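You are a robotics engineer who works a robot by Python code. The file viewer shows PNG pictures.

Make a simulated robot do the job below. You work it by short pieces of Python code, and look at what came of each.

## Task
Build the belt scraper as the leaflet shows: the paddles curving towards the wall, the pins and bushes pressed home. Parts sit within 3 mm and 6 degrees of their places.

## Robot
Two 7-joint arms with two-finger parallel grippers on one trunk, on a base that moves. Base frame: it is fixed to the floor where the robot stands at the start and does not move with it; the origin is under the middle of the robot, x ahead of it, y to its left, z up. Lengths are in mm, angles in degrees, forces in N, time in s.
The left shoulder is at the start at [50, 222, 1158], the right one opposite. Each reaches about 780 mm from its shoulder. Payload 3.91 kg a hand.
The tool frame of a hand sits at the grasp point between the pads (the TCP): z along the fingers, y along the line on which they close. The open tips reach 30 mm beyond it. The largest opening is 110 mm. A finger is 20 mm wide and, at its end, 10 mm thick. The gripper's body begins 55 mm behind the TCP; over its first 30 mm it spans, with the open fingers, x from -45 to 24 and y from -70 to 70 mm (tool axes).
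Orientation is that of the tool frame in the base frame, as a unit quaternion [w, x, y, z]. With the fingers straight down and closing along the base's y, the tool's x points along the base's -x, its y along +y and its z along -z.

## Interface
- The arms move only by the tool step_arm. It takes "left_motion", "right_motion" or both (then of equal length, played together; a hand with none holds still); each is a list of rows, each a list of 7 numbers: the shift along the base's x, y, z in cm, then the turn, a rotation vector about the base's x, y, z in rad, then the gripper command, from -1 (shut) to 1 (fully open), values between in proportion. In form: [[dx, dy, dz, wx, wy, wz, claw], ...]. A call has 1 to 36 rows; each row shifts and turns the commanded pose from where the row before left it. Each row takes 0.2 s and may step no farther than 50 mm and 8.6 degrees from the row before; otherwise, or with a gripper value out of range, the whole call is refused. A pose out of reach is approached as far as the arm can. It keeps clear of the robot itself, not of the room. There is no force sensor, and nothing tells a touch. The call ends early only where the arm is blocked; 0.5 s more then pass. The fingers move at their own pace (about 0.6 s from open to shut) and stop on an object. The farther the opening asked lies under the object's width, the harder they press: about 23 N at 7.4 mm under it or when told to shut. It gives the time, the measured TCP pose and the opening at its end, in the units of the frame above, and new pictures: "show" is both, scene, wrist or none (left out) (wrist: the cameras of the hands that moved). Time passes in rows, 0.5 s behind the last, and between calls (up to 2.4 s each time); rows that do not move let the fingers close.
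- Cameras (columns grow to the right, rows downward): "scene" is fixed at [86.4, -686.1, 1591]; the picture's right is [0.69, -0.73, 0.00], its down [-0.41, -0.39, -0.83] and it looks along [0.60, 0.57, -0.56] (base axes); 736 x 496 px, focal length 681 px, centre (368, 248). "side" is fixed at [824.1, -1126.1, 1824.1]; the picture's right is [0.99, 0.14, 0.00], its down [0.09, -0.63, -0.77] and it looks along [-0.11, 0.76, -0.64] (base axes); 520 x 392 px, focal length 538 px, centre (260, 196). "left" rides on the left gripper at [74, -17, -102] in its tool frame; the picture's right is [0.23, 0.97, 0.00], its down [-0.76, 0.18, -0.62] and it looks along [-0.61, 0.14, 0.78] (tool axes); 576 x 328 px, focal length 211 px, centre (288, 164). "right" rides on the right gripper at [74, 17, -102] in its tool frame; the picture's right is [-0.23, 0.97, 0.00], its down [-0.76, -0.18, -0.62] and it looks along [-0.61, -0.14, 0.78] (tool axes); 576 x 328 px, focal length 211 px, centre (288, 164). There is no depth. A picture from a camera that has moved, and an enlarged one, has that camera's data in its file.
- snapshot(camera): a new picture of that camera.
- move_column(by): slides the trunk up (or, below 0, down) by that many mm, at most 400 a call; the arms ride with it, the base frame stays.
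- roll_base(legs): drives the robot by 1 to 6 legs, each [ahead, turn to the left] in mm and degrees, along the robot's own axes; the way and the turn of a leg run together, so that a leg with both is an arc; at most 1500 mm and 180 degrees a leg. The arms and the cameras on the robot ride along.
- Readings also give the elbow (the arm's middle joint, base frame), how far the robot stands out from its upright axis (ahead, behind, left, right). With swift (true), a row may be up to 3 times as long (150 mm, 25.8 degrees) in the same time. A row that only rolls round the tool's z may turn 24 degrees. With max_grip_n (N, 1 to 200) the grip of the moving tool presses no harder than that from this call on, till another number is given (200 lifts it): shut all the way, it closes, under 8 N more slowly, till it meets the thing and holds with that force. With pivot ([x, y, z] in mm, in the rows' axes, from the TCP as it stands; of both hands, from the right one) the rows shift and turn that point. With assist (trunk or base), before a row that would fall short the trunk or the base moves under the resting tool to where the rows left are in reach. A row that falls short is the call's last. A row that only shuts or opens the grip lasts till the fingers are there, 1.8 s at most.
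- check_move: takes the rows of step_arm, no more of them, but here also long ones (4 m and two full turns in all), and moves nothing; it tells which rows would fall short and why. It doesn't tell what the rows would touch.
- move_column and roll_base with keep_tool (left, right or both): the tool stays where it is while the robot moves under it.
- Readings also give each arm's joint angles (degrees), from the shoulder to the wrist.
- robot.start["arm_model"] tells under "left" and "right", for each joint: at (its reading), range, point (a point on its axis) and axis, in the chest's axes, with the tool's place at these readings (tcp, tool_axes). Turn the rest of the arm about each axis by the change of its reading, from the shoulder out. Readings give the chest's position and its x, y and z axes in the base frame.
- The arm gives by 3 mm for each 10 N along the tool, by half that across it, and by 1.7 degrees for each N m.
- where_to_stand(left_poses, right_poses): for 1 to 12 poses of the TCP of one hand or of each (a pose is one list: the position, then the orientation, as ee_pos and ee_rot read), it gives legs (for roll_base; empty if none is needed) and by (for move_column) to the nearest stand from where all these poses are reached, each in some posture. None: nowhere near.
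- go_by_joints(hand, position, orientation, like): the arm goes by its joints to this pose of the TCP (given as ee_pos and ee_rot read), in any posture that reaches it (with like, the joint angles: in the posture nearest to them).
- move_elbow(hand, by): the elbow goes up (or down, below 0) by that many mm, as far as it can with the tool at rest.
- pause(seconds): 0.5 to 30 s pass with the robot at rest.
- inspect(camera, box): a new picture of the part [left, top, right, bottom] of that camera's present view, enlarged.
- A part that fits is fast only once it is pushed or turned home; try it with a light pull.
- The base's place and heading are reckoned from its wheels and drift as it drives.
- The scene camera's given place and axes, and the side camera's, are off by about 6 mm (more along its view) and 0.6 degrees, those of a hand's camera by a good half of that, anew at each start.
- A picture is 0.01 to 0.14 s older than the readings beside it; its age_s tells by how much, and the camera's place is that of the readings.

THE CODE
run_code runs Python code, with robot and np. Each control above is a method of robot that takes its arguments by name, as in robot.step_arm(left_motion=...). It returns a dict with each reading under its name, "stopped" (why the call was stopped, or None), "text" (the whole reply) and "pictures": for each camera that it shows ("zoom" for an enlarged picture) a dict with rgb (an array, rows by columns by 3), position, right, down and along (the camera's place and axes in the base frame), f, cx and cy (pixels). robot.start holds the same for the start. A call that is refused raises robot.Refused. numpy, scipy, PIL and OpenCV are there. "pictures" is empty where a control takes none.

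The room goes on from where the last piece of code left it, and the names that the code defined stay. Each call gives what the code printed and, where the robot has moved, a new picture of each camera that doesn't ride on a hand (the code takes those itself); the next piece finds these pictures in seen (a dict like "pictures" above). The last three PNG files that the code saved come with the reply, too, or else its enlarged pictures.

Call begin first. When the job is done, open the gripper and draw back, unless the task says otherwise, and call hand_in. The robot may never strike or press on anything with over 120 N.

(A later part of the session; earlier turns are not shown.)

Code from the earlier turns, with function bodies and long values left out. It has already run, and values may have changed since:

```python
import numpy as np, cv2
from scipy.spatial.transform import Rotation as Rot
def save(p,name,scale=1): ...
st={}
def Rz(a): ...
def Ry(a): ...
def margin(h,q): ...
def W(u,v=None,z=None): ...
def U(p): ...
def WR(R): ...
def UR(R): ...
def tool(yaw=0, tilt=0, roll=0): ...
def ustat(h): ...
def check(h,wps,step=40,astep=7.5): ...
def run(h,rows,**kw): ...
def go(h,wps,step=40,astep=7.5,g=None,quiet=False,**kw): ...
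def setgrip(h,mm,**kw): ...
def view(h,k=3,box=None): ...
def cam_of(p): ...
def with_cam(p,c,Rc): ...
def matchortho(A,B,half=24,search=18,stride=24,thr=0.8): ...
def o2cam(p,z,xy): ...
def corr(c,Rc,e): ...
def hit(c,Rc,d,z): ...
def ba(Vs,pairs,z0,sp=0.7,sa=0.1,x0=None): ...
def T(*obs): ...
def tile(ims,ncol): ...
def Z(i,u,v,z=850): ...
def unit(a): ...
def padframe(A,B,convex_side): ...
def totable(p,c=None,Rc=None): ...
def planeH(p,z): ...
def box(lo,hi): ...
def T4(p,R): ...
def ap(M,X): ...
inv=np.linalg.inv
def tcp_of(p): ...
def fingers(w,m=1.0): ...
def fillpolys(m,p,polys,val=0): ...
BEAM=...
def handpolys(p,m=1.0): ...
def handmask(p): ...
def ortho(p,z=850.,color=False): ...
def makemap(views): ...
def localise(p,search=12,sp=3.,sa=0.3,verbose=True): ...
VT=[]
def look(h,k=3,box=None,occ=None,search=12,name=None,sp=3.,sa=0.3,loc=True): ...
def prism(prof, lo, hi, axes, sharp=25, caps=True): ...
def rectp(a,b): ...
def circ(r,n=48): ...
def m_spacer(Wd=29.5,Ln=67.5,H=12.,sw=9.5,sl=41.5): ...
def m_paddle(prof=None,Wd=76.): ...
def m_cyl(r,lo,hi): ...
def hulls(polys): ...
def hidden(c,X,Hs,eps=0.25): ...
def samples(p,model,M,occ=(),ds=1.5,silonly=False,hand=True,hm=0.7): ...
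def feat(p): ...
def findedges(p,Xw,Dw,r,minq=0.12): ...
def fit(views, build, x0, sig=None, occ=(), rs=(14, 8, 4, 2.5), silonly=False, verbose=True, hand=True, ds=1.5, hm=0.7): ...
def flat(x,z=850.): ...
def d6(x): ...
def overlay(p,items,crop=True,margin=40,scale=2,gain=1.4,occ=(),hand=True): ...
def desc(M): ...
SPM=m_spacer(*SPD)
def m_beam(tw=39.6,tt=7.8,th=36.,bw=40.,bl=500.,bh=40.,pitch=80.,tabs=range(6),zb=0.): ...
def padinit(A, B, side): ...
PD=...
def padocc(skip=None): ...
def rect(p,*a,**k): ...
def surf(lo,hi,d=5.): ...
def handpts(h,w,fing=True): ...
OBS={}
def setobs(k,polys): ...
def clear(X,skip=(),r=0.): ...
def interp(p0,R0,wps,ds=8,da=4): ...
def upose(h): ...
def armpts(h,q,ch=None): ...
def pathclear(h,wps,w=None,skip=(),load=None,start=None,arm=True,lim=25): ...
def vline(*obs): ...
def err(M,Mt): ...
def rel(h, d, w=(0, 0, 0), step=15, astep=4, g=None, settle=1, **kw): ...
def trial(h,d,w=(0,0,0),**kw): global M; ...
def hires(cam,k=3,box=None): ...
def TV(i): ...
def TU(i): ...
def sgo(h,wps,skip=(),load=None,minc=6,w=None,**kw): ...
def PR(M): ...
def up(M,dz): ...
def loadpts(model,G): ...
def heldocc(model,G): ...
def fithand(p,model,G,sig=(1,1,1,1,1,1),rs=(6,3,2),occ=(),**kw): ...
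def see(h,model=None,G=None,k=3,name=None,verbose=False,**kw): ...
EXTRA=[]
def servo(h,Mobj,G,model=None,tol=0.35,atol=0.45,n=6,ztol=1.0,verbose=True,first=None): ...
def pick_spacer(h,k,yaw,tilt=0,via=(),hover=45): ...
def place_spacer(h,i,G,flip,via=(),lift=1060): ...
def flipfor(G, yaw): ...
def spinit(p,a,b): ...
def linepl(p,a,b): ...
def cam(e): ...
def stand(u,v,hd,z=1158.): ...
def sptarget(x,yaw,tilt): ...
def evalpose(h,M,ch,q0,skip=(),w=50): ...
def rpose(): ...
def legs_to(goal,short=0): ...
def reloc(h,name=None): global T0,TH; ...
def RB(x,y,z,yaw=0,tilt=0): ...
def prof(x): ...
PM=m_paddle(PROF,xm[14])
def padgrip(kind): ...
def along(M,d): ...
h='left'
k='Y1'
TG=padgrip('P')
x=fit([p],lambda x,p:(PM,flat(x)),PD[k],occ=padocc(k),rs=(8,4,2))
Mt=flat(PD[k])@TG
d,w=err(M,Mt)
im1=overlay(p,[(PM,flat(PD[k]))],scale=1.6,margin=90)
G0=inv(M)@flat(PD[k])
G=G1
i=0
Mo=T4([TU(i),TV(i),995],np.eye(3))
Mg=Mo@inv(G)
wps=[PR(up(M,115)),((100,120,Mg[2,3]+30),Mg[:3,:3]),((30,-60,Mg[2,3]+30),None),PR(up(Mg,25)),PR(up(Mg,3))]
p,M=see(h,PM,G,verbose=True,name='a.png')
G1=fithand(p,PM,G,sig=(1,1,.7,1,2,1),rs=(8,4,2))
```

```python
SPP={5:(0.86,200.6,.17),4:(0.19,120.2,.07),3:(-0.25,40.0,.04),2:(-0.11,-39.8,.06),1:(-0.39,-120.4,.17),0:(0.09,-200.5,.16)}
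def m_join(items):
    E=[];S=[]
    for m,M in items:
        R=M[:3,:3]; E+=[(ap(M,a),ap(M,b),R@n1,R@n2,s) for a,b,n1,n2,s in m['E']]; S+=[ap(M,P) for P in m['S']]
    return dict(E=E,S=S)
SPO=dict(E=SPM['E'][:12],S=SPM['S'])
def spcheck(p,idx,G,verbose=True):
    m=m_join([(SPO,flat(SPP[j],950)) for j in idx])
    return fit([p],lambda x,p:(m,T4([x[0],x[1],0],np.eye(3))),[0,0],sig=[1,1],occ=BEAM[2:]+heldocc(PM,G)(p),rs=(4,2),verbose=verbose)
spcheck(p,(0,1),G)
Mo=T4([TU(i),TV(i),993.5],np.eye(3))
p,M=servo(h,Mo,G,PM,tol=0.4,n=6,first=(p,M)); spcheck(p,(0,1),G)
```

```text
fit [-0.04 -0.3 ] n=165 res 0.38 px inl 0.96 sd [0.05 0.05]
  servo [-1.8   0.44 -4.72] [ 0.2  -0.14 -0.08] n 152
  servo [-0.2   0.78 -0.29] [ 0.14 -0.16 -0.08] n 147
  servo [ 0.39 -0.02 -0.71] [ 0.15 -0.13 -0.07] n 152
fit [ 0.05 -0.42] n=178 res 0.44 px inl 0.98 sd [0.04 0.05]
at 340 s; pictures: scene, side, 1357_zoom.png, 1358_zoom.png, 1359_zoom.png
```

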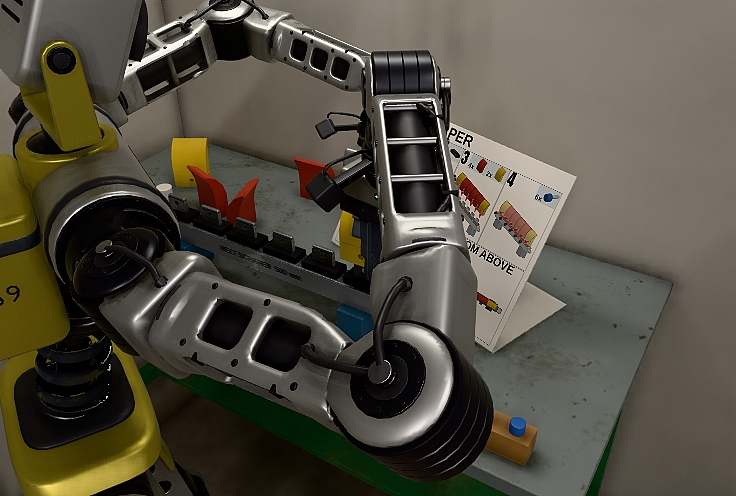

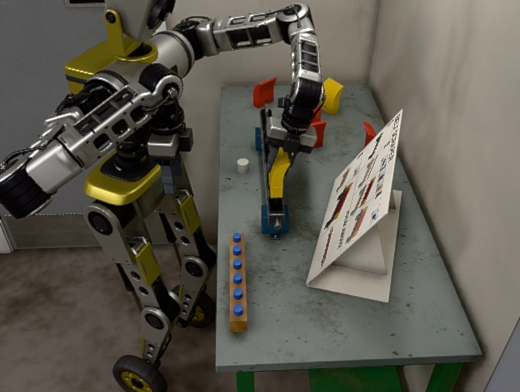

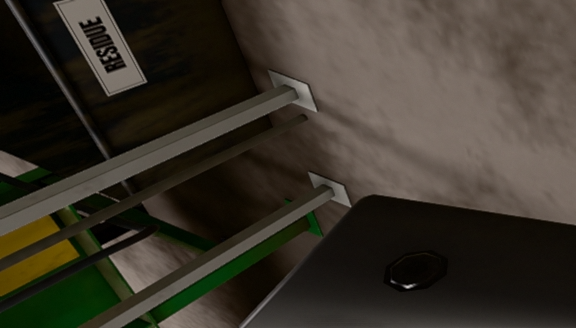

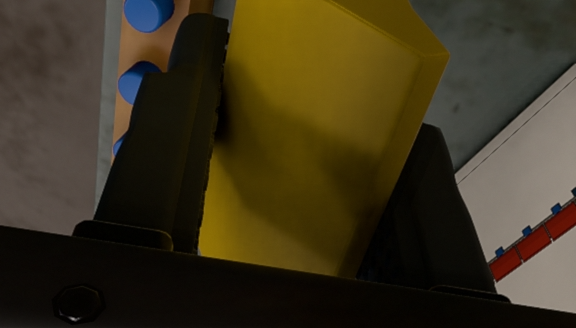

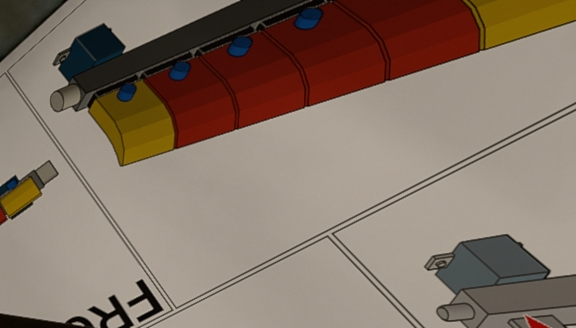

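```python
def lower(h,model,G,Mo,zs,M,tolz=1.6,sig=(1,1,.7,1,2,1)):
    for z in zs:
        do,w=err(M@G,Mo); rel(h,(do[0]*.4,do[1]*.4,z-(M@G)[2,3]),step=3)
        p,M=see(h,model,G); G1=fithand(p,model,G,sig=sig,rs=(6,3,2),verbose=False); print('to',z,desc(M@G),'| fit',desc(M@G1))
        if max((M@G)[2,3],(M@G1)[2,3])>z+tolz:
            save(overlay(p,[(model,M@G)],scale=1.6,margin=90),'b.png'); raise RuntimeError('held up')
    return p,M
p,M=lower(h,PM,G,Mo,[987,981,966,962],M)
save(overlay(p,[(PM,M@G)],scale=1.6,margin=90),'b.png')
```

```text
to 987 p=[-0.34, -200.18, 986.76] rv=[-0.19, 0.06, 0.08] | fit p=[-0.16, -200.07, 986.67] rv=[-0.04, 0.05, 0.5]
to 981 p=[-0.09, -200.02, 980.65] rv=[-0.27, 0.15, 0.07] | fit p=[0.06, -199.93, 980.52] rv=[-0.13, 0.12, 0.43]
to 966 p=[0.5, -200.51, 967.05] rv=[-0.23, 0.19, 0.07] | fit p=[0.67, -200.5, 967.06] rv=[-0.16, 0.14, 0.45]
to 962 p=[-0.23, -200.06, 962.36] rv=[-0.13, 0.12, 0.09] | fit p=[-0.0, -200.03, 962.36] rv=[-0.03, 0.11, 0.6]
at 346 s; pictures: scene, side, b.png
```

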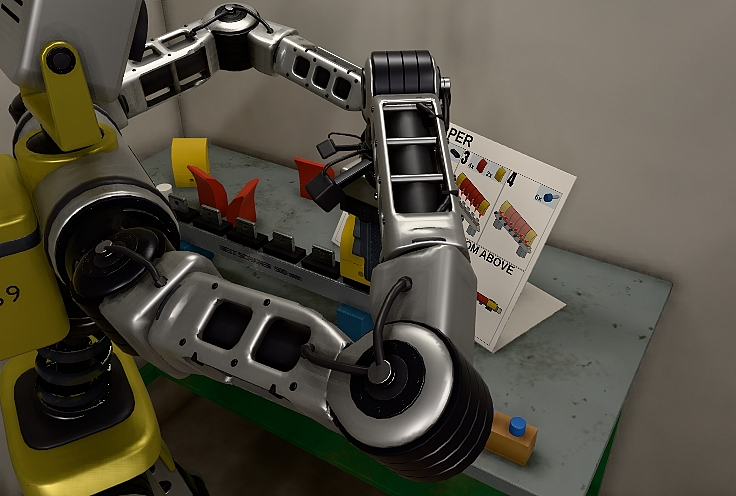

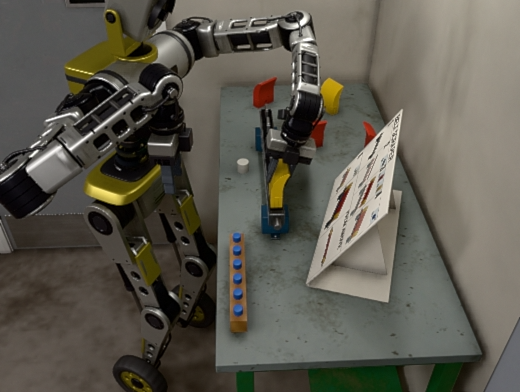

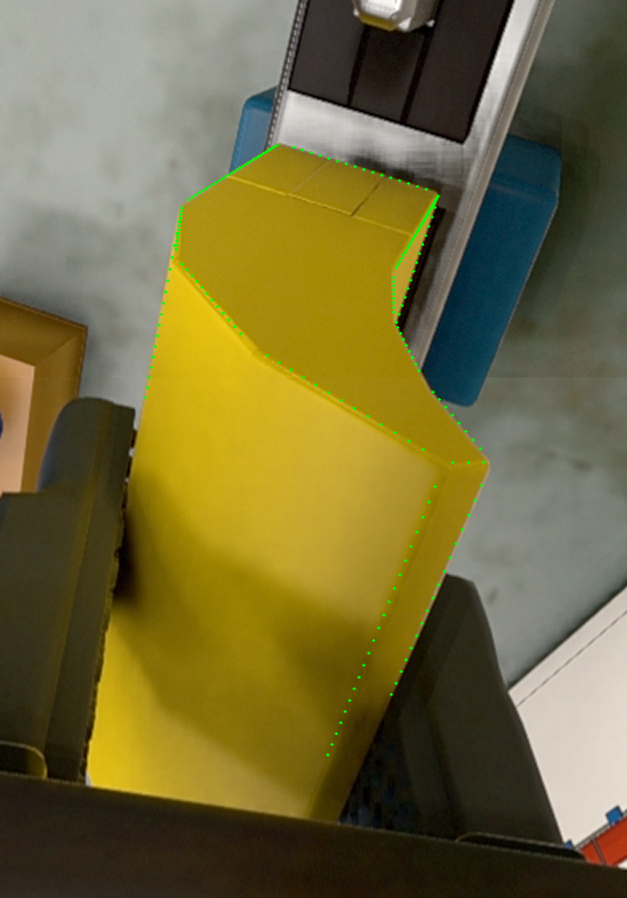

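```python
PB={}
def finish_paddle(h,i,G):
    rel(h,(0,0,-2),step=2); p,M=see(h,PM,G); print('pressed',desc(M@G))
    rel(h,(0,0,1.5),step=2)
    setgrip(h,40); setgrip(h,80); rel(h,(0,0,72),step=12)
    Mo=T4([TU(i),TV(i),962.2],np.eye(3)); others=[ap(Mx,S) for Mx in PB.values() for S in PM['S']]
    EXTRA.extend([ap(Mo,S) for S in PM['S']])
    p,M=see(h); x=fit([p],lambda x,p:(PM,Mo@d6(x)),np.zeros(6),sig=(1,1,1,1,1,1),occ=others,rs=(6,3,2))
    PB[i]=Mo@d6(x); print('paddle',i,desc(PB[i])); setobs('pad%d'%i,[ap(PB[i],S) for S in PM['S']])
    save(overlay(p,[(PM,Mo)],scale=1.6,margin=90,occ=others),'b.png')
finish_paddle(h,0,G)
```

```text
pressed p=[-0.12, -200.09, 962.31] rv=[-0.15, 0.13, 0.08]
left width 39.9
left width 79.8
fit [-0.26  0.22 -0.35  0.31  0.02  0.34] n=313 res 0.28 px inl 0.95 sd [0.11 0.1  0.22 0.06 0.08 0.08]
paddle 0 p=[-0.23, -200.12, 961.85] rv=[0.31, 0.02, 0.34]
at 351 s; pictures: scene, side, b.png
```

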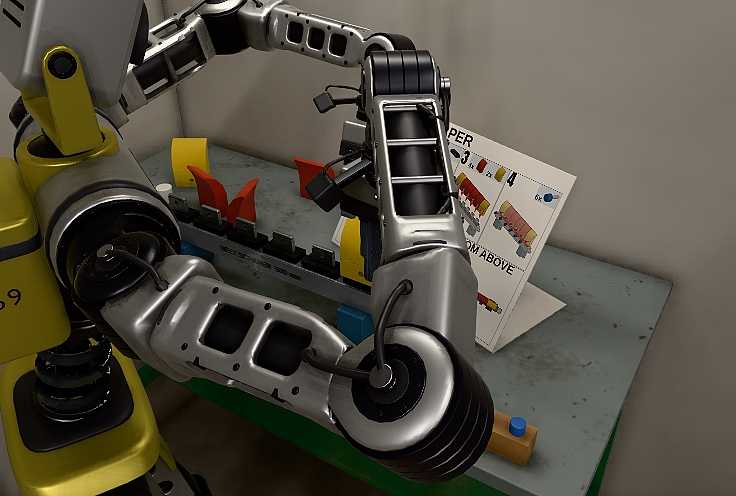

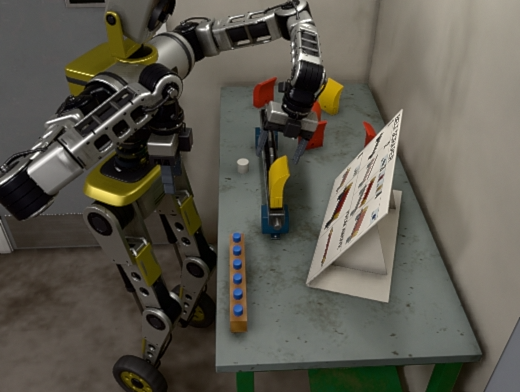

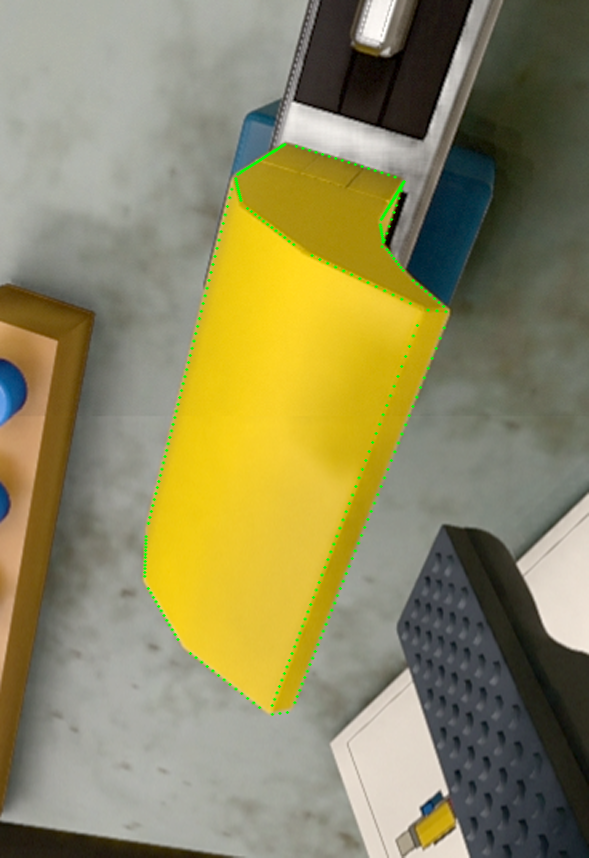

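```python
lib15=r'''
def pick_paddle(h,k,via=()):
    Mt=flat(PD[k])@TG
    if abs(st[h+'_grip_width']-80)>3: setgrip(h,80)
    c=pathclear(h,[PR(Mt)],start=PR(up(Mt,75)),arm=False,lim=40); print('down',c); assert min(c.values())>6
    t=check(h,list(via)+[PR(up(Mt,130)),PR(Mt)])['text']; assert 'every row' in t,t
    sgo(h,list(via)+[PR(up(Mt,130)),PR(up(Mt,75))])
    p,M=see(h,verbose=True)
    x=fit([p],lambda x,p:(PM,flat(x)),PD[k],occ=padocc(k)+BEAM,rs=(8,4,2)); assert np.abs(x-PD[k]).max()<2.5
    PD[k]=(PD[k]+x)/2; Mt=flat(PD[k])@TG
    d,w=err(M,up(Mt,6)); rel(h,d,w*0.8,step=10)
    p,M=see(h); d,w=err(M,Mt); print(' before last',d,w); rel(h,d*[.7,.7,1],step=4)
    setgrip(h,38); setgrip(h,31); setgrip(h,0); p,M=see(h)
    assert 27<st[h+'_grip_width']<31.5
    G=fithand(p,PM,inv(M)@flat(PD[k]),sig=(2,2,1,2,3,1),rs=(10,6,3,2))
    rel(h,(0,0,20),step=7); OBS.pop(k); PD.pop(k)
    p,M=see(h,PM,G); G=fithand(p,PM,G,sig=(1,1,.7,1,2,1),rs=(8,4,2)); print(' grip',desc(TG@G))
    save(overlay(p,[(PM,M@G)],scale=1.3,margin=70),'a.png')
    return G
def place_paddle(h,i,G,via=()):
    Mo=T4([TU(i),TV(i),993.5],np.eye(3)); Mg=Mo@inv(G); M=T4(*upose(h))
    side=T4([0,12,0],np.eye(3))
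    wps=[PR(up(M,1003-(M@G)[2,3]))]+list(via)+[PR(up(T4([0,40,0],np.eye(3))@Mg,22)),PR(up(side@Mg,10))]
    sgo(h,wps,load=loadpts(PM,G),step=30,minc=5)
    p,M=see(h,PM,G,verbose=True); G1=fithand(p,PM,G,sig=(1,1,.7,1,2,1),rs=(8,4,2)); 
    dd=inv(G)@G1; assert np.abs(dd[:3,3]).max()<1.0,desc(dd)
    d,w=err(M@G,T4([0,1.5,2],np.eye(3))@Mo); rel(h,d-np.cross(np.radians(w*.7),(M@G)[:3,3]-M[:3,3]),w*.7,step=4)
    p,M=servo(h,Mo,G,PM,tol=0.42,n=6); spcheck(p,[j for j in(i,i+1) if j<6],G)
    p,M=lower(h,PM,G,Mo,[987,981,966,962],M)
    finish_paddle(h,i,G)
'''
open('lib15.py','w').write(lib15); exec(lib15)
G=pick_paddle('left','R1',via=[((40,-60,1140),None),((100,100,1110),tool(-120))])
```

```text
down {'R1': 8.2, 'R2': 21.8, 'table': 34.3}
clear {'pad0': 14.3, 'R1': 16.5}
left uvz=[ 144.37  176.88 1002.1 ] z=[-0.086, 0.269, -0.959] x=[0.953, 0.303, -0.001] w=79.8 j=[104.5, 73.5, -112.7, 108.2, 88.2, -96.5, -100.8] elb=[   9.9   367.08 1232.7 ] chest=[-359.88   -5.33 1214.6 ] err 1.3 0.3
loc n=311 res 0.09 shift [-0.09 -0.49 -0.37  0.04  0.07 -0.09] sd [0.12 0.17 0.09]
fit [140.82 185.64 -72.59] n=315 res 0.23 px inl 0.98 sd [0.04 0.03 0.07]
 before last [ 0.69  1.68 -5.43] [ 0.08 -0.13  0.01]
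left width 37.6
left width 30.5
left width 28.8
fit [ 0.88  0.15  1.51  0.11 -0.63  0.53] n=199 res 0.29 px inl 0.97 sd [0.12 0.08 0.21 0.07 0.06 0.15]
fit [ 0.09  0.07  0.11  0.04 -0.01  0.08] n=204 res 0.28 px inl 0.96 sd [0.11 0.08 0.2  0.07 0.06 0.15]
 grip p=[1.25, 1.04, 1.39] rv=[0.2, -0.69, 0.63]
at 363 s; pictures: scene, side, a.png
```

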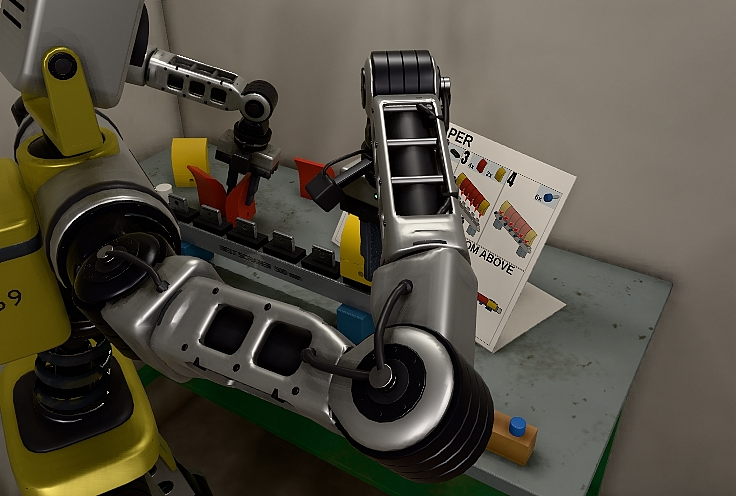

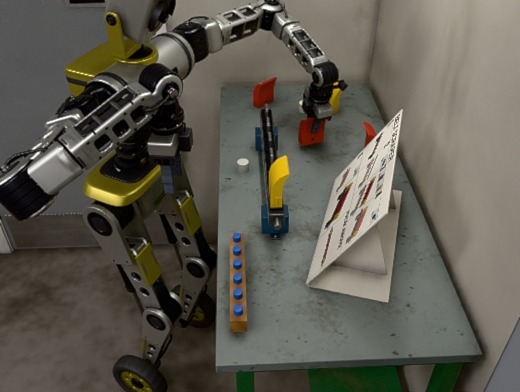

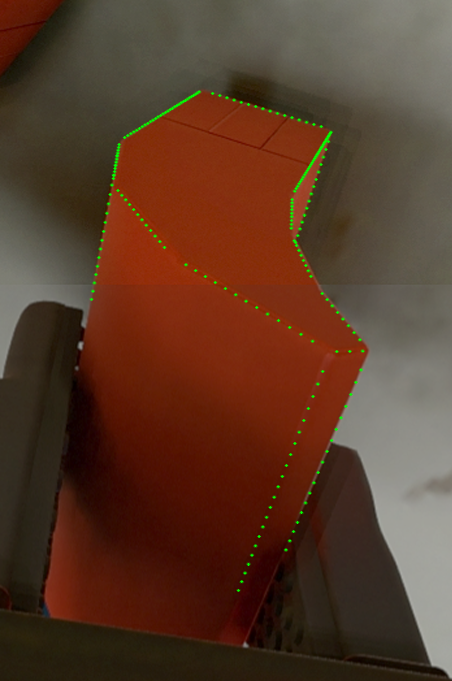

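```python
lib16=r'''
def padG(x):
    # x: shift (3), turn about the paddle's width, swing about the closing line
    R=Rot.from_rotvec(np.radians(x[4])*TG[:3,1]).as_matrix()@Ry(x[3]); return inv(TG)@T4(x[:3],R)
def fitpad(pon,poff):
    M=tcp_of(pon)
    def G(x):
        g=padG([x[0],x[1],0,x[2],x[3]]); zmin=ap(M@g,box((-13.8,-37.8,0),(13.8,37.8,0)))[:,2].min()
        return padG([x[0],x[1],850-zmin,x[2],x[3]])
    x=fit([pon],lambda x,p:(PM,M@G(x)),np.zeros(4),sig=(3,3,2,1),rs=(12,6,3,2)); g=G(x)
    z=(TG@g)[2,3]; M2=tcp_of(poff)
    x=fit([poff],lambda x,p:(PM,M2@padG([x[0],x[1],z,x[2],x[3]])),x,sig=(1,1,1,1),rs=(6,3,2))
    return padG([x[0],x[1],z,x[2],x[3]])
'''
open('lib16.py','w').write(lib16); exec(lib16)
G=fitpad(VT[-2],VT[-1]); print(desc(TG@G))
lib15=lib15.replace("    G=fithand(p,PM,inv(M)@flat(PD[k]),sig=(2,2,1,2,3,1),rs=(10,6,3,2))\n","    pon=p; G=inv(TG)\n").replace("p,M=see(h,PM,G); G=fithand(p,PM,G,sig=(1,1,.7,1,2,1),rs=(8,4,2)); print(' grip'","p,M=see(h,PM,G); G=fitpad(pon,p); print(' grip'").replace("assert np.abs(dd[:3,3]).max()<1.0","assert np.abs(dd[:3,3]*[1,1,.5]).max()<1.0")
exec(lib15)
place_paddle('left',1,G,via=[((90,60,1100),TG[:3,:3])])
```

```text
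fit [ 0.7   0.79 -0.62  0.21] n=194 res 0.32 px inl 0.90 sd [0.06 0.07 0.05 0.05]
fit [ 0.72  0.83 -0.61  0.23] n=201 res 0.39 px inl 0.88 sd [0.06 0.07 0.05 0.06]
p=[0.72, 0.83, 0.01] rv=[0.22, -0.61, -0.06]
clear {'beam': 13.5, 'pad0': 16.4}
left uvz=[   7.16 -110.47 1082.7 ] z=[-0.289, -0.003, -0.957] x=[0.008, 1.0, -0.005] w=28.8 j=[108.5, 32.7, -103.5, 104.0, 121.2, -81.5, 3.8] elb=[  75.82  179.3  1292.  ] chest=[-359.74   -5.66 1214.7 ] err 2.9 0.5
loc n=151 res 0.07 shift [ 0.01 -0.11 -0.33 -0.06 -0.01 -0.04] sd [0.54 0.54 0.25]
fit [ 0.31 -0.01  0.5   0.13 -0.    0.52] n=202 res 0.28 px inl 0.93 sd [0.11 0.07 0.2  0.06 0.06 0.14]
  servo [ 0.38 -2.29 -2.01] [0.08 0.03 0.07] n 99
  servo [ 0.24  0.14 -0.36] [0.03 0.06 0.05] n 91
fit [ 0.16 -0.14] n=177 res 0.60 px inl 0.98 sd [0.04 0.06]
to 987 p=[0.03, -120.22, 986.42] rv=[-0.1, -0.06, -0.05] | fit p=[0.37, -120.13, 986.81] rv=[0.1, -0.13, 0.43]
to 981 p=[0.29, -120.4, 981.05] rv=[-0.04, -0.05, -0.07] | fit p=[0.65, -120.29, 981.43] rv=[0.17, -0.14, 0.42]
to 966 p=[0.86, -119.86, 965.82] rv=[-0.08, -0.02, -0.08] | fit p=[1.06, -119.91, 966.16] rv=[0.04, -0.02, 0.33]
to 962 p=[0.78, -120.58, 962.19] rv=[-0.14, -0.06, -0.07] | fit p=[1.0, -120.63, 962.53] rv=[-0.01, -0.03, 0.42]
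pressed p=[0.82, -120.44, 962.06] rv=[0.03, -0.11, -0.06]
left width 39.8
left width 79.8
fit [ 0.62 -0.51 -0.07  0.19 -0.01  0.22] n=326 res 0.27 px inl 0.95 sd [0.11 0.1  0.2  0.06 0.07 0.07]
paddle 1 p=[0.69, -120.74, 962.13] rv=[0.19, -0.01, 0.22]
at 382 s; pictures: scene, side, b.png
```

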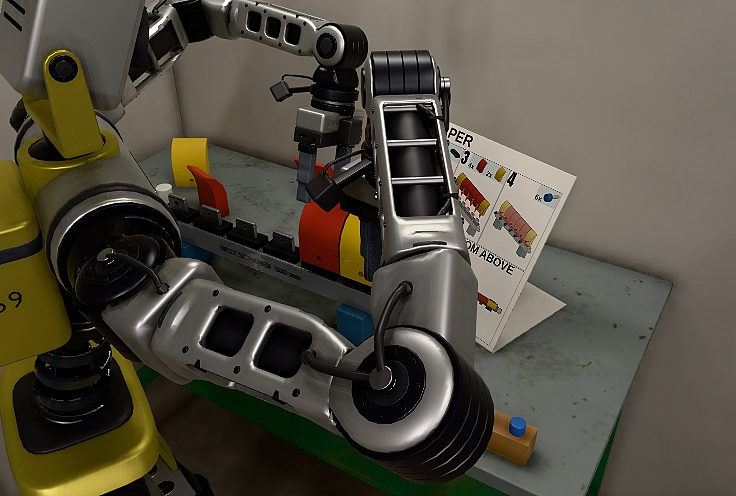

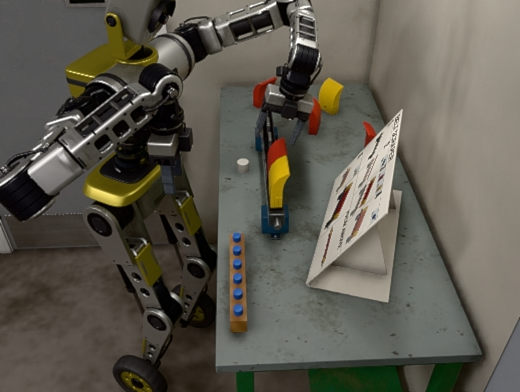

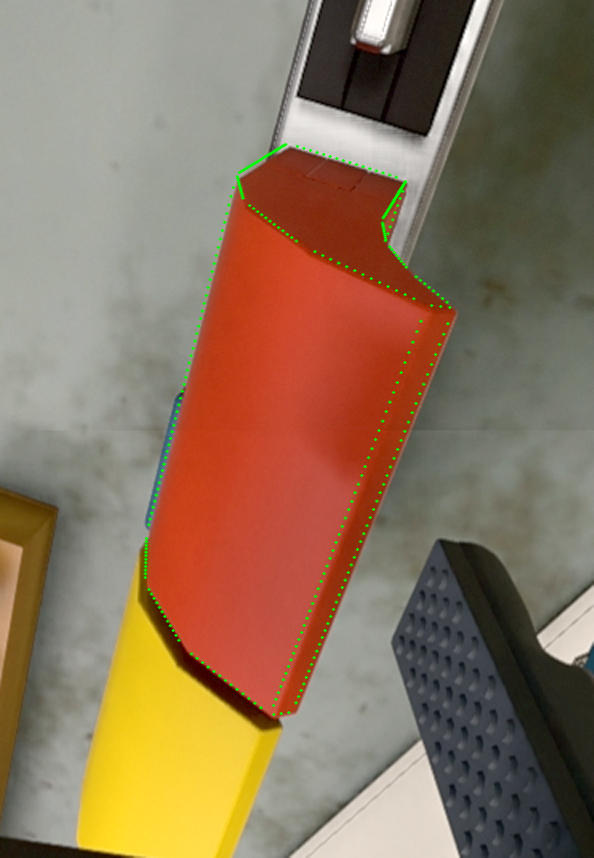

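```python
G=pick_paddle('left','R2',via=[((40,20,1145),None),((130,180,1110),tool(-10))])
```

```text
down {'R2': 8.2, 'table': 34.3}
clear {'pad1': 16.3, 'R2': 16.5}
left uvz=[158.29 291.98 999.7 ] z=[0.268, -0.084, -0.96] x=[-0.29, -0.957, 0.003] w=79.8 j=[121.0, 110.7, -118.4, 114.6, 76.2, -79.6, 107.4] elb=[-142.1   449.72 1159.9 ] chest=[-360.15   -5.68 1212.1 ] err 3.1 0.2
loc n=371 res 0.07 shift [ 1.02 -0.48  0.02  0.08 -0.06 -0.02] sd [0.14 0.21 0.1 ]
fit [166.79 287.89 162.95] n=326 res 0.32 px inl 0.87 sd [0.03 0.04 0.07]
 before last [-0.15  1.17 -8.41] [ 0.16 -0.01  0.06]
left width 38.5
left width 31.3
left width 29.0
fit [ 0.68 -0.29 -0.55 -0.32] n=206 res 0.36 px inl 0.98 sd [0.06 0.06 0.05 0.05]
fit [ 0.72 -0.24 -0.57 -0.29] n=207 res 0.43 px inl 0.96 sd [0.06 0.07 0.05 0.04]
 grip p=[0.72, -0.24, -0.39] rv=[-0.28, -0.57, 0.08]
at 397 s; pictures: scene, side, a.png
```

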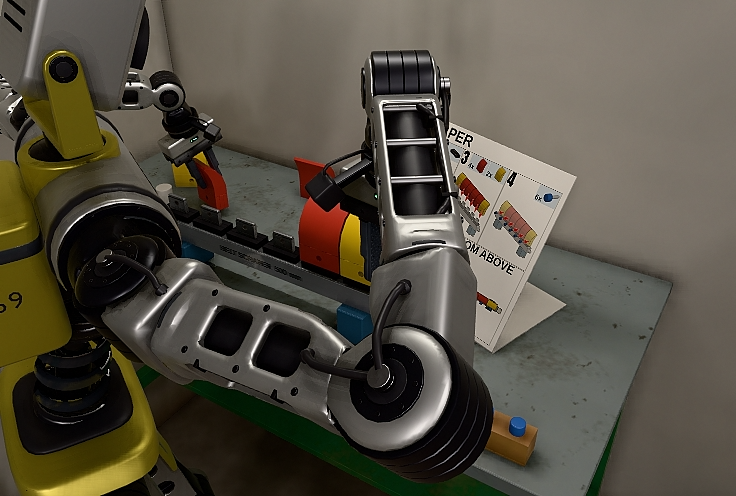

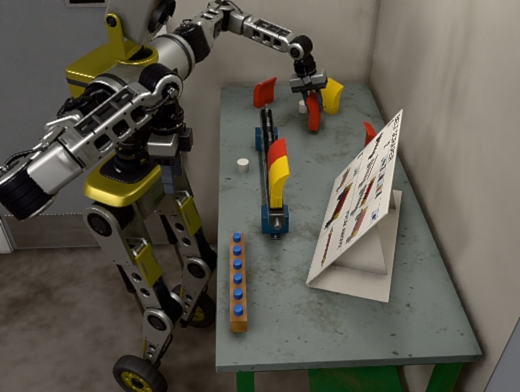

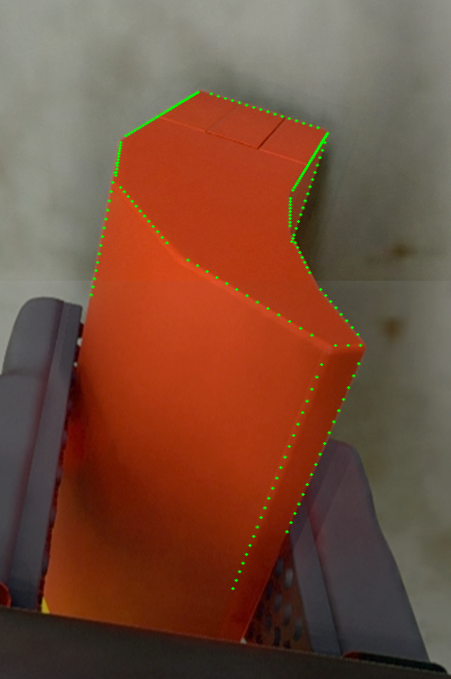

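```python
place_paddle('left',2,G,via=[((150,200,1090),Rz(80)@TG[:3,:3]),((90,100,1100),TG[:3,:3])])
```

```text
clear {'beam': 13.5, 'pad1': 17.1}
left uvz=[   7.86  -30.06 1082.1 ] z=[-0.289, 0.003, -0.957] x=[-0.004, 1.0, 0.004] w=29.0 j=[110.5, 48.5, -104.0, 116.9, 119.6, -84.6, 2.9] elb=[  61.92  259.56 1280.8 ] chest=[-358.62   -6.19 1212.2 ] err 2.1 0.3
loc n=248 res 0.08 shift [-0.18 -0.18  0.21 -0.07 -0.05 -0.1 ] sd [0.24 0.4  0.13]
fit [ 0.4   0.22  0.44  0.39 -0.16  0.4 ] n=205 res 0.25 px inl 0.90 sd [0.11 0.07 0.2  0.06 0.05 0.14]
  servo [ 0.6  -2.08 -1.19] [0.19 0.11 0.28] n 205
  servo [ 0.26  0.33 -1.11] [0.21 0.1  0.29] n 210
  servo [ 0.21  0.45 -0.52] [0.16 0.09 0.29] n 211
  servo [-0.02  0.12  1.04] [0.2  0.13 0.28] n 209
  servo [0.02 0.16 0.32] [0.19 0.15 0.29] n 210
fit [0.05 0.26] n=179 res 0.57 px inl 0.99 sd [0.04 0.06]
to 987 p=[0.19, -40.37, 986.97] rv=[-0.23, -0.09, -0.29] | fit p=[0.63, -40.07, 987.37] rv=[0.21, -0.3, 0.08]
to 981 p=[-0.29, -39.63, 981.08] rv=[-0.2, -0.15, -0.28] | fit p=[0.12, -39.32, 981.48] rv=[0.25, -0.36, 0.06]
to 966 p=[-0.24, -39.81, 965.66] rv=[-0.23, -0.14, -0.28] | fit p=[0.14, -39.6, 966.15] rv=[0.14, -0.28, 0.15]
to 962 p=[-0.22, -39.99, 962.12] rv=[-0.19, -0.15, -0.29] | fit p=[0.15, -39.81, 962.58] rv=[0.19, -0.28, 0.17]
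pressed p=[-0.27, -39.9, 961.96] rv=[-0.15, -0.08, -0.29]
left width 39.8
left width 79.4
fit [-0.21  0.32  0.04  0.15 -0.01 -0.15] n=316 res 0.22 px inl 0.94 sd [0.11 0.09 0.2  0.06 0.07 0.07]
paddle 2 p=[-0.1, -39.8, 962.24] rv=[0.15, -0.01, -0.15]
at 422 s; pictures: scene, side, b.png
```

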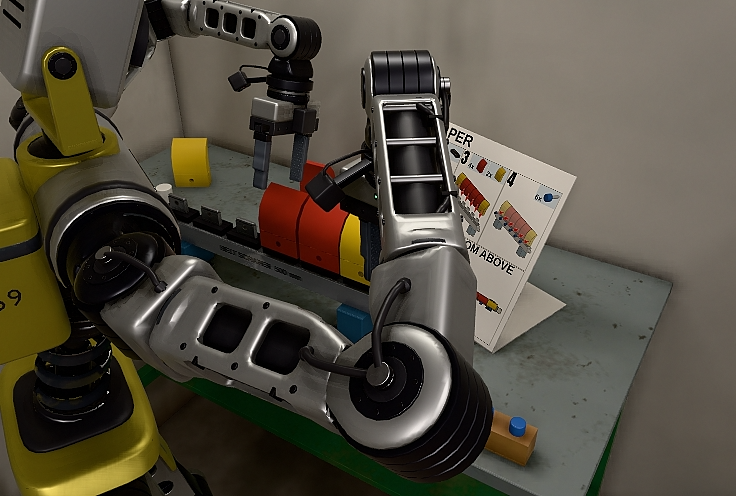

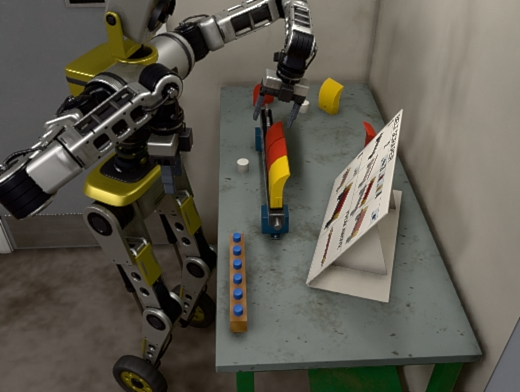

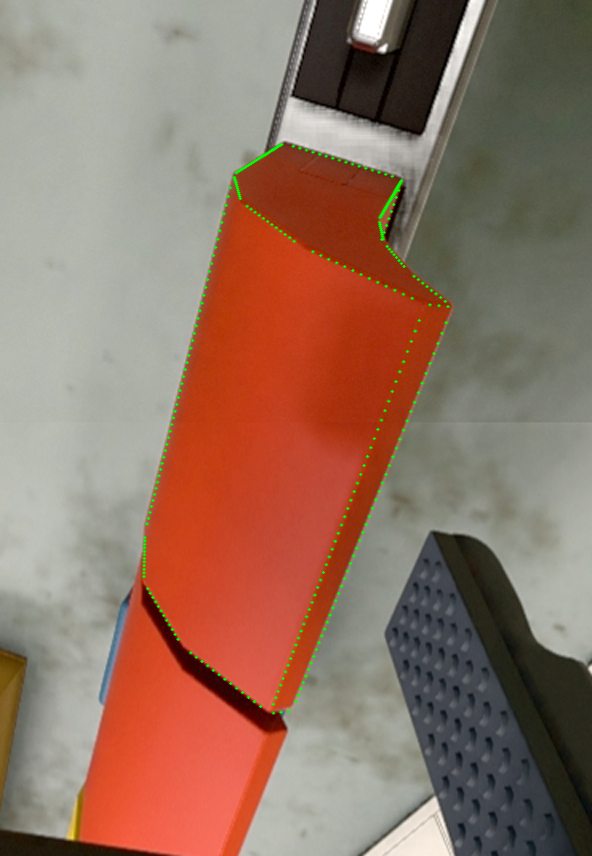

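```python
G=pick_paddle('left','R3',via=[((40,90,1145),None),((200,180,1110),tool(0))])
```

```text
down {'R3': 8.0, 'table': 34.4}
clear {'pad2': 16.3, 'R3': 16.5}
left uvz=[ 316.55  130.08 1004.4 ] z=[0.283, 0.009, -0.959] x=[0.051, -0.999, 0.006] w=79.4 j=[103.4, 60.4, -114.9, 79.4, 86.3, -67.5, 141.2] elb=[  46.23  314.47 1240.2 ] chest=[-359.78   -6.37 1212.9 ] err 2.8 0.5
loc n=189 res 0.08 shift [-0.06  1.09  1.66 -0.04 -0.   -0.11] sd [0.24 0.45 0.31]
fit [ 325.36  128.48 -177.74] n=315 res 0.46 px inl 0.96 sd [0.04 0.04 0.08]
 before last [-0.27  1.28 -4.95] [ 0.3   0.08 -0.37]
left width 37.5
left width 30.5
left width 28.7
fit [ 0.62  0.06 -0.58  0.15] n=184 res 0.34 px inl 0.93 sd [0.06 0.07 0.05 0.05]
fit [ 0.75  0.12 -0.67  0.14] n=193 res 0.35 px inl 0.93 sd [0.06 0.07 0.05 0.05]
 grip p=[0.75, 0.12, -0.07] rv=[0.13, -0.67, -0.04]
at 436 s; pictures: scene, side, a.png
```

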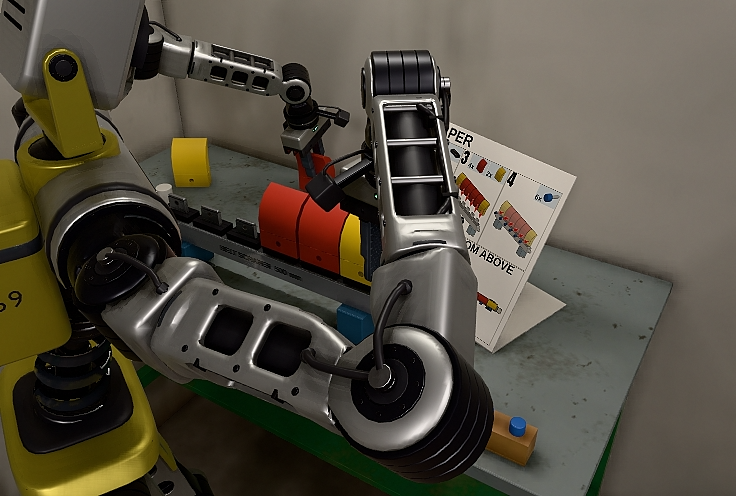

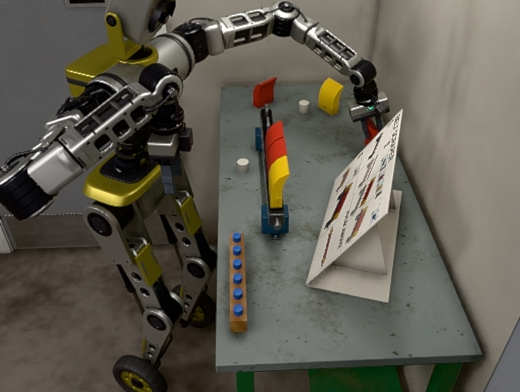

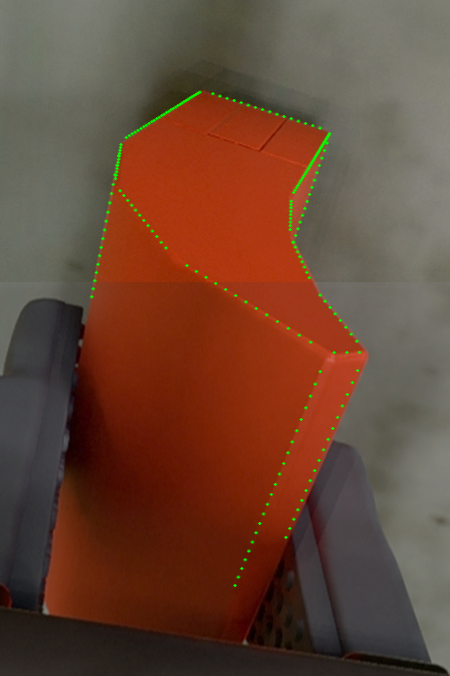

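```python
place_paddle('left',3,G,via=[((230,180,1090),Rz(170)@TG[:3,:3]),((180,190,1090),Rz(85)@TG[:3,:3]),((100,150,1100),TG[:3,:3])])
```

```text
clear {'beam': 13.5, 'pad2': 16.3}
left uvz=[   9.65   50.64 1079.1 ] z=[-0.292, 0.001, -0.956] x=[0.004, 1.0, 0.0] w=28.7 j=[116.9, 64.8, -109.9, 125.4, 118.8, -88.7, -4.5] elb=[  26.7   333.65 1270.2 ] chest=[-359.59   -4.88 1211.2 ] err 2.4 0.3
loc n=373 res 0.07 shift [ 0.17 -1.05 -0.72 -0.01 -0.03 -0.03] sd [0.16 0.32 0.1 ]
fit [0.45 0.01 0.58 0.16 0.1  0.55] n=201 res 0.24 px inl 0.96 sd [0.11 0.07 0.21 0.07 0.06 0.14]
  servo [ 0.25 -0.54 -3.44] [-0.14 -0.06  0.32] n 353
  servo [ 0.06 -0.37 -0.61] [-0.13 -0.06 -0.18] n 350
fit [0.06 0.38] n=166 res 0.63 px inl 0.92 sd [0.04 0.08]
to 987 p=[0.28, 40.38, 986.75] rv=[0.12, 0.07, 0.18] | fit p=[0.77, 40.47, 987.32] rv=[0.31, 0.11, 0.7]
to 981 p=[0.34, 40.38, 980.95] rv=[0.13, 0.05, 0.17] | fit p=[0.82, 40.43, 981.56] rv=[0.29, 0.1, 0.67]
to 966 p=[0.77, 40.15, 965.4] rv=[0.14, 0.25, 0.16] | fit p=[1.17, 40.1, 965.98] rv=[0.25, 0.35, 0.64]
to 962 p=[0.83, 40.01, 962.54] rv=[0.15, 0.08, 0.16] | fit p=[1.18, 39.98, 963.03] rv=[0.28, 0.21, 0.67]
pressed p=[0.87, 39.85, 962.16] rv=[0.08, 0.03, 0.16]
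left width 39.9
left width 79.9
fit [ 0.4  -0.4   0.33  0.21  0.02  0.15] n=324 res 0.26 px inl 0.94 sd [0.11 0.1  0.21 0.07 0.07 0.08]
paddle 3 p=[0.55, 39.6, 962.53] rv=[0.21, 0.02, 0.15]
at 458 s; pictures: scene, side, b.png
```

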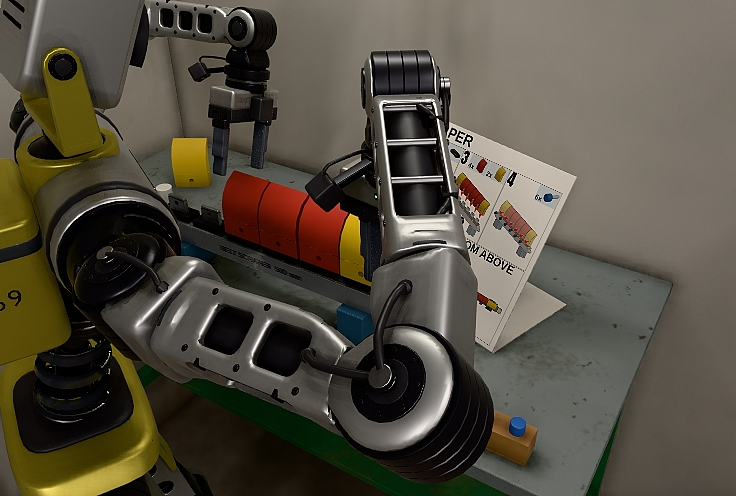

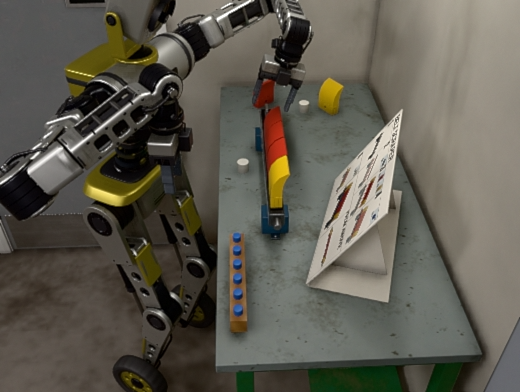

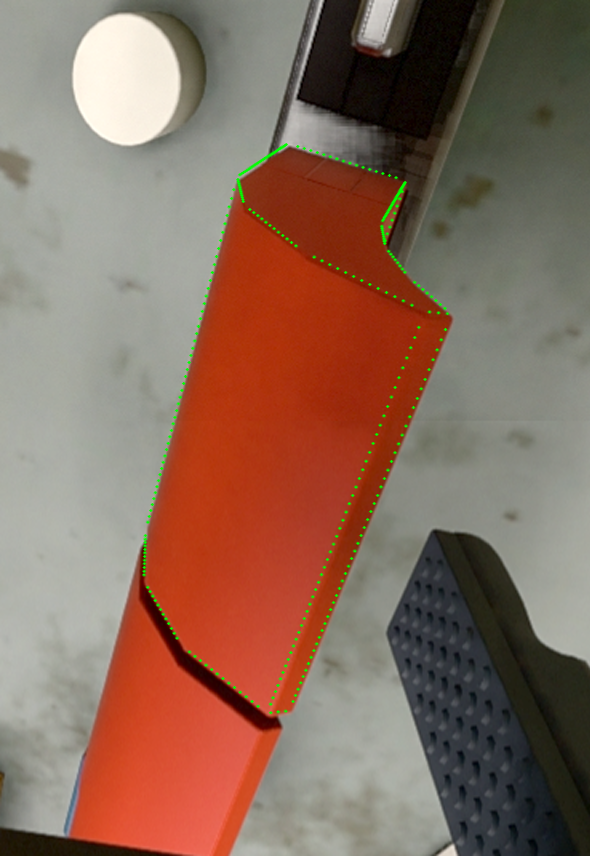

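```python
setobs('door',[box((-480,570,900),(-425,630,1130)),box((-400,612,0),(-320,630,2100))])
G=pick_paddle('left','R0',via=[((30,150,1140),None),((50,300,1090),tool(-110))])
```

```text
down {'R0': 8.3, 'table': 34.3}
clear {'pad3': 14.4, 'R0': 16.6}
left uvz=[  11.12  456.76 1000.9 ] z=[-0.18, 0.213, -0.96] x=[0.764, 0.646, 0.0] w=79.9 j=[74.1, 126.5, -89.0, 112.3, 84.9, -88.7, -125.1] elb=[-229.95  461.7  1258.9 ] chest=[-360.49   -5.31 1211.3 ] err 2.2 0.2
loc n=443 res 0.06 shift [ 0.11  0.22  0.54 -0.04 -0.06 -0.01] sd [0.19 0.17 0.09]
fit [  5.15 464.96 -49.64] n=329 res 0.39 px inl 0.96 sd [0.04 0.04 0.07]
 before last [-0.75  0.3  -6.12] [0.12 0.04 0.11]
left width 38.2
left width 31.1
left width 28.7
fit [ 0.48  0.26 -0.24  0.26] n=197 res 0.33 px inl 0.86 sd [0.06 0.07 0.06 0.05]
fit [ 0.55  0.28 -0.28  0.25] n=197 res 0.30 px inl 0.88 sd [0.06 0.07 0.05 0.06]
 grip p=[0.55, 0.28, 0.88] rv=[0.24, -0.28, -0.07]
at 469 s; pictures: scene, side, a.png
```

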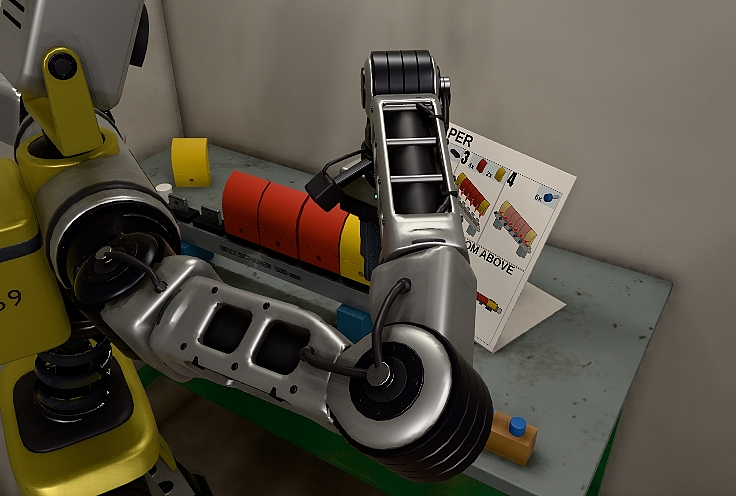

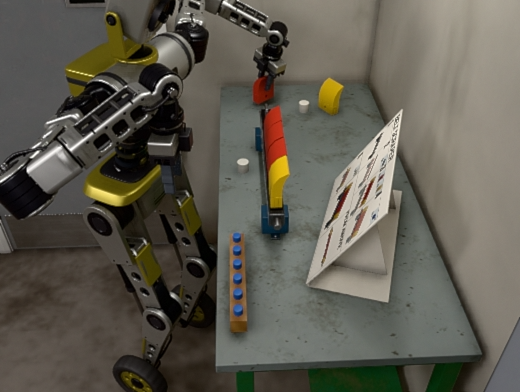

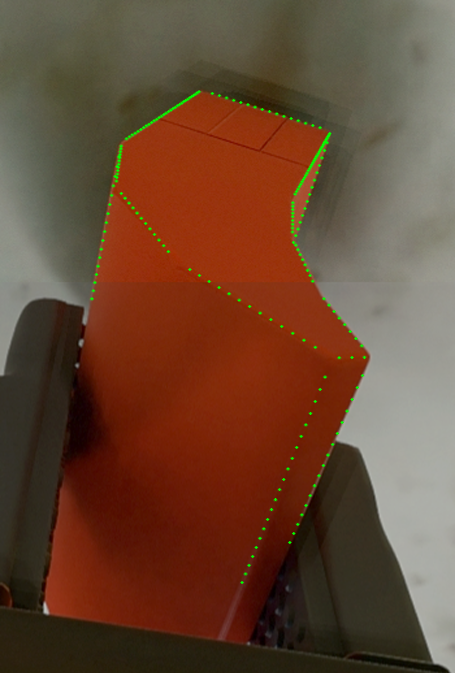

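```python
place_paddle('left',4,G,via=[((70,330,1085),TG[:3,:3]),((50,220,1090),None)])
```

```text
clear {'beam': 13.5, 'pad3': 17.0}
left uvz=[   9.11  133.03 1081.1 ] z=[-0.285, 0.004, -0.959] x=[0.001, 1.0, 0.004] w=28.7 j=[53.7, 81.2, -40.8, 130.9, 111.5, -107.0, -9.7] elb=[ -26.4  400.4 1192.6] chest=[-359.9    -5.94 1216.2 ] err 1.6 0.5
loc n=495 res 0.06 shift [ 1.   -0.1  -0.8  -0.13 -0.02 -0.06] sd [0.16 0.21 0.09]
fit [ 0.55 -0.01  0.73 -0.01 -0.07  0.85] n=208 res 0.28 px inl 0.96 sd [0.11 0.08 0.21 0.07 0.06 0.14]
  servo [-0.41 -0.83 -0.66] [ 0.27 -0.1   0.18] n 467
  servo [-0.4  -0.86 -0.63] [ 0.26 -0.12  0.19] n 463
  servo [ 0.46 -0.35  0.  ] [ 0.28 -0.12  0.2 ] n 447
  servo [-0.16  0.58 -0.41] [ 0.27 -0.12  0.2 ] n 458
  servo [ 0.41 -0.4   0.17] [ 0.26 -0.12  0.19] n 452
fit [-0.06  0.35] n=169 res 0.34 px inl 0.96 sd [0.04 0.08]
to 987 p=[0.86, 119.76, 987.14] rv=[-0.22, 0.13, -0.21] | fit p=[1.46, 119.8, 987.84] rv=[-0.22, 0.03, 0.63]
to 981 p=[0.12, 119.72, 980.63] rv=[-0.25, 0.11, -0.21] | fit p=[0.72, 119.73, 981.34] rv=[-0.25, 0.02, 0.62]
to 966 p=[0.66, 119.71, 966.41] rv=[0.01, 0.08, -0.23] | fit p=[1.18, 119.66, 967.08] rv=[-0.02, 0.02, 0.58]
to 962 p=[0.56, 119.75, 962.71] rv=[-0.24, 0.13, -0.19] | fit p=[1.1, 119.7, 963.34] rv=[-0.25, 0.08, 0.64]
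pressed p=[0.13, 119.76, 962.2] rv=[0.07, 0.02, -0.16]
left width 39.9
left width 79.7
fit [ 0.19 -0.47  0.69  0.06 -0.07  0.12] n=315 res 0.32 px inl 0.84 sd [0.11 0.11 0.2  0.08 0.08 0.08]
paddle 4 p=[0.38, 119.64, 962.89] rv=[0.06, -0.07, 0.12]
at 491 s; pictures: scene, side, b.png
```

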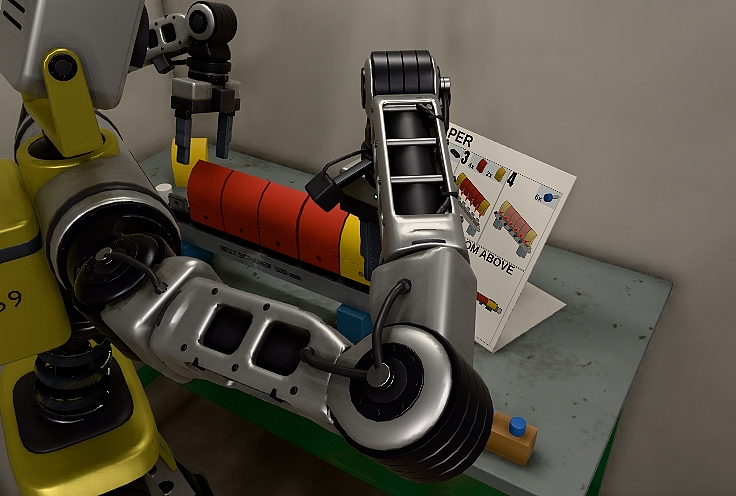

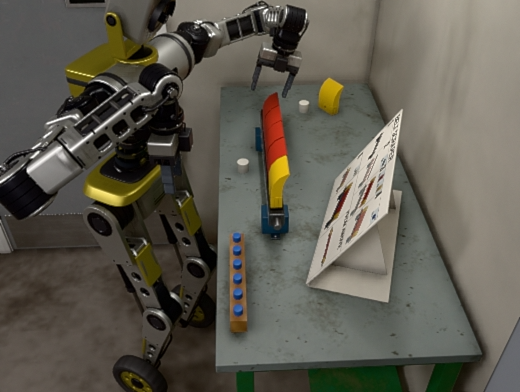

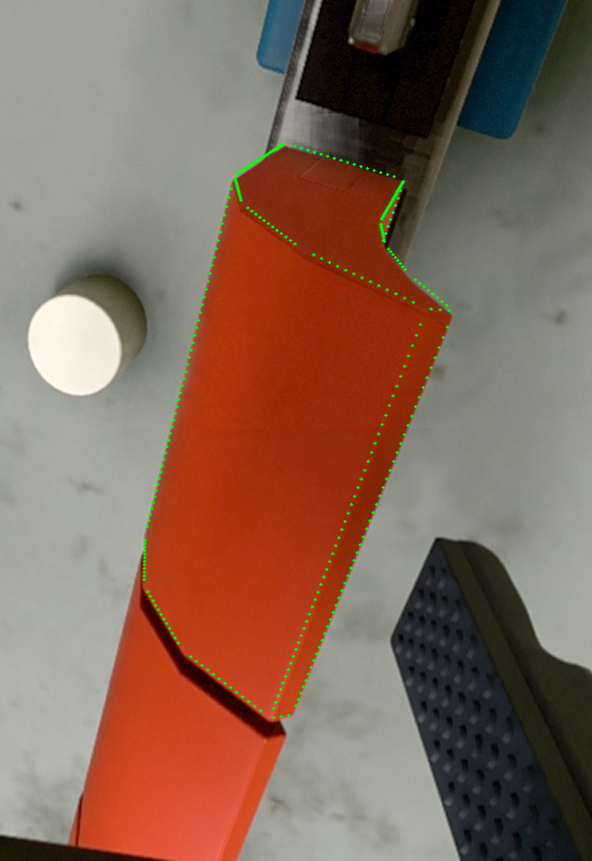

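```python
print(ustat('left'))
G=pick_paddle('left','Y2',via=[((60,220,1140),None),((170,330,1080),tool(-70))])
```

```text
left uvz=[   6.69  120.87 1111.5 ] z=[-0.285, -0.005, -0.959] x=[0.002, 1.0, -0.006] w=79.7 j=[64.1, 76.5, -43.3, 129.0, 116.9, -112.2, -3.9] elb=[  -5.69  384.55 1191.  ] chest=[-359.29   -5.45 1212.9 ]
down {'Y2': 8.2, 'bush2': 30.3, 'table': 34.4}
Traceback (most recent call last):
  File "code73", line 3, in <module>
    G=pick_paddle('left','Y2',via=[((60,220,1140),None),((170,330,1080),tool(-70))])
AssertionError: left hand would fall short: row 3 (row 3: joint 6 at its end (1 is at the shoulder); short by 34.0 mm and 0.0 degrees; another posture of the arm reaches the last pose; with assist the robot looks for a place from which the rows are in reach)
at 491 s; pictures: scene, side
```

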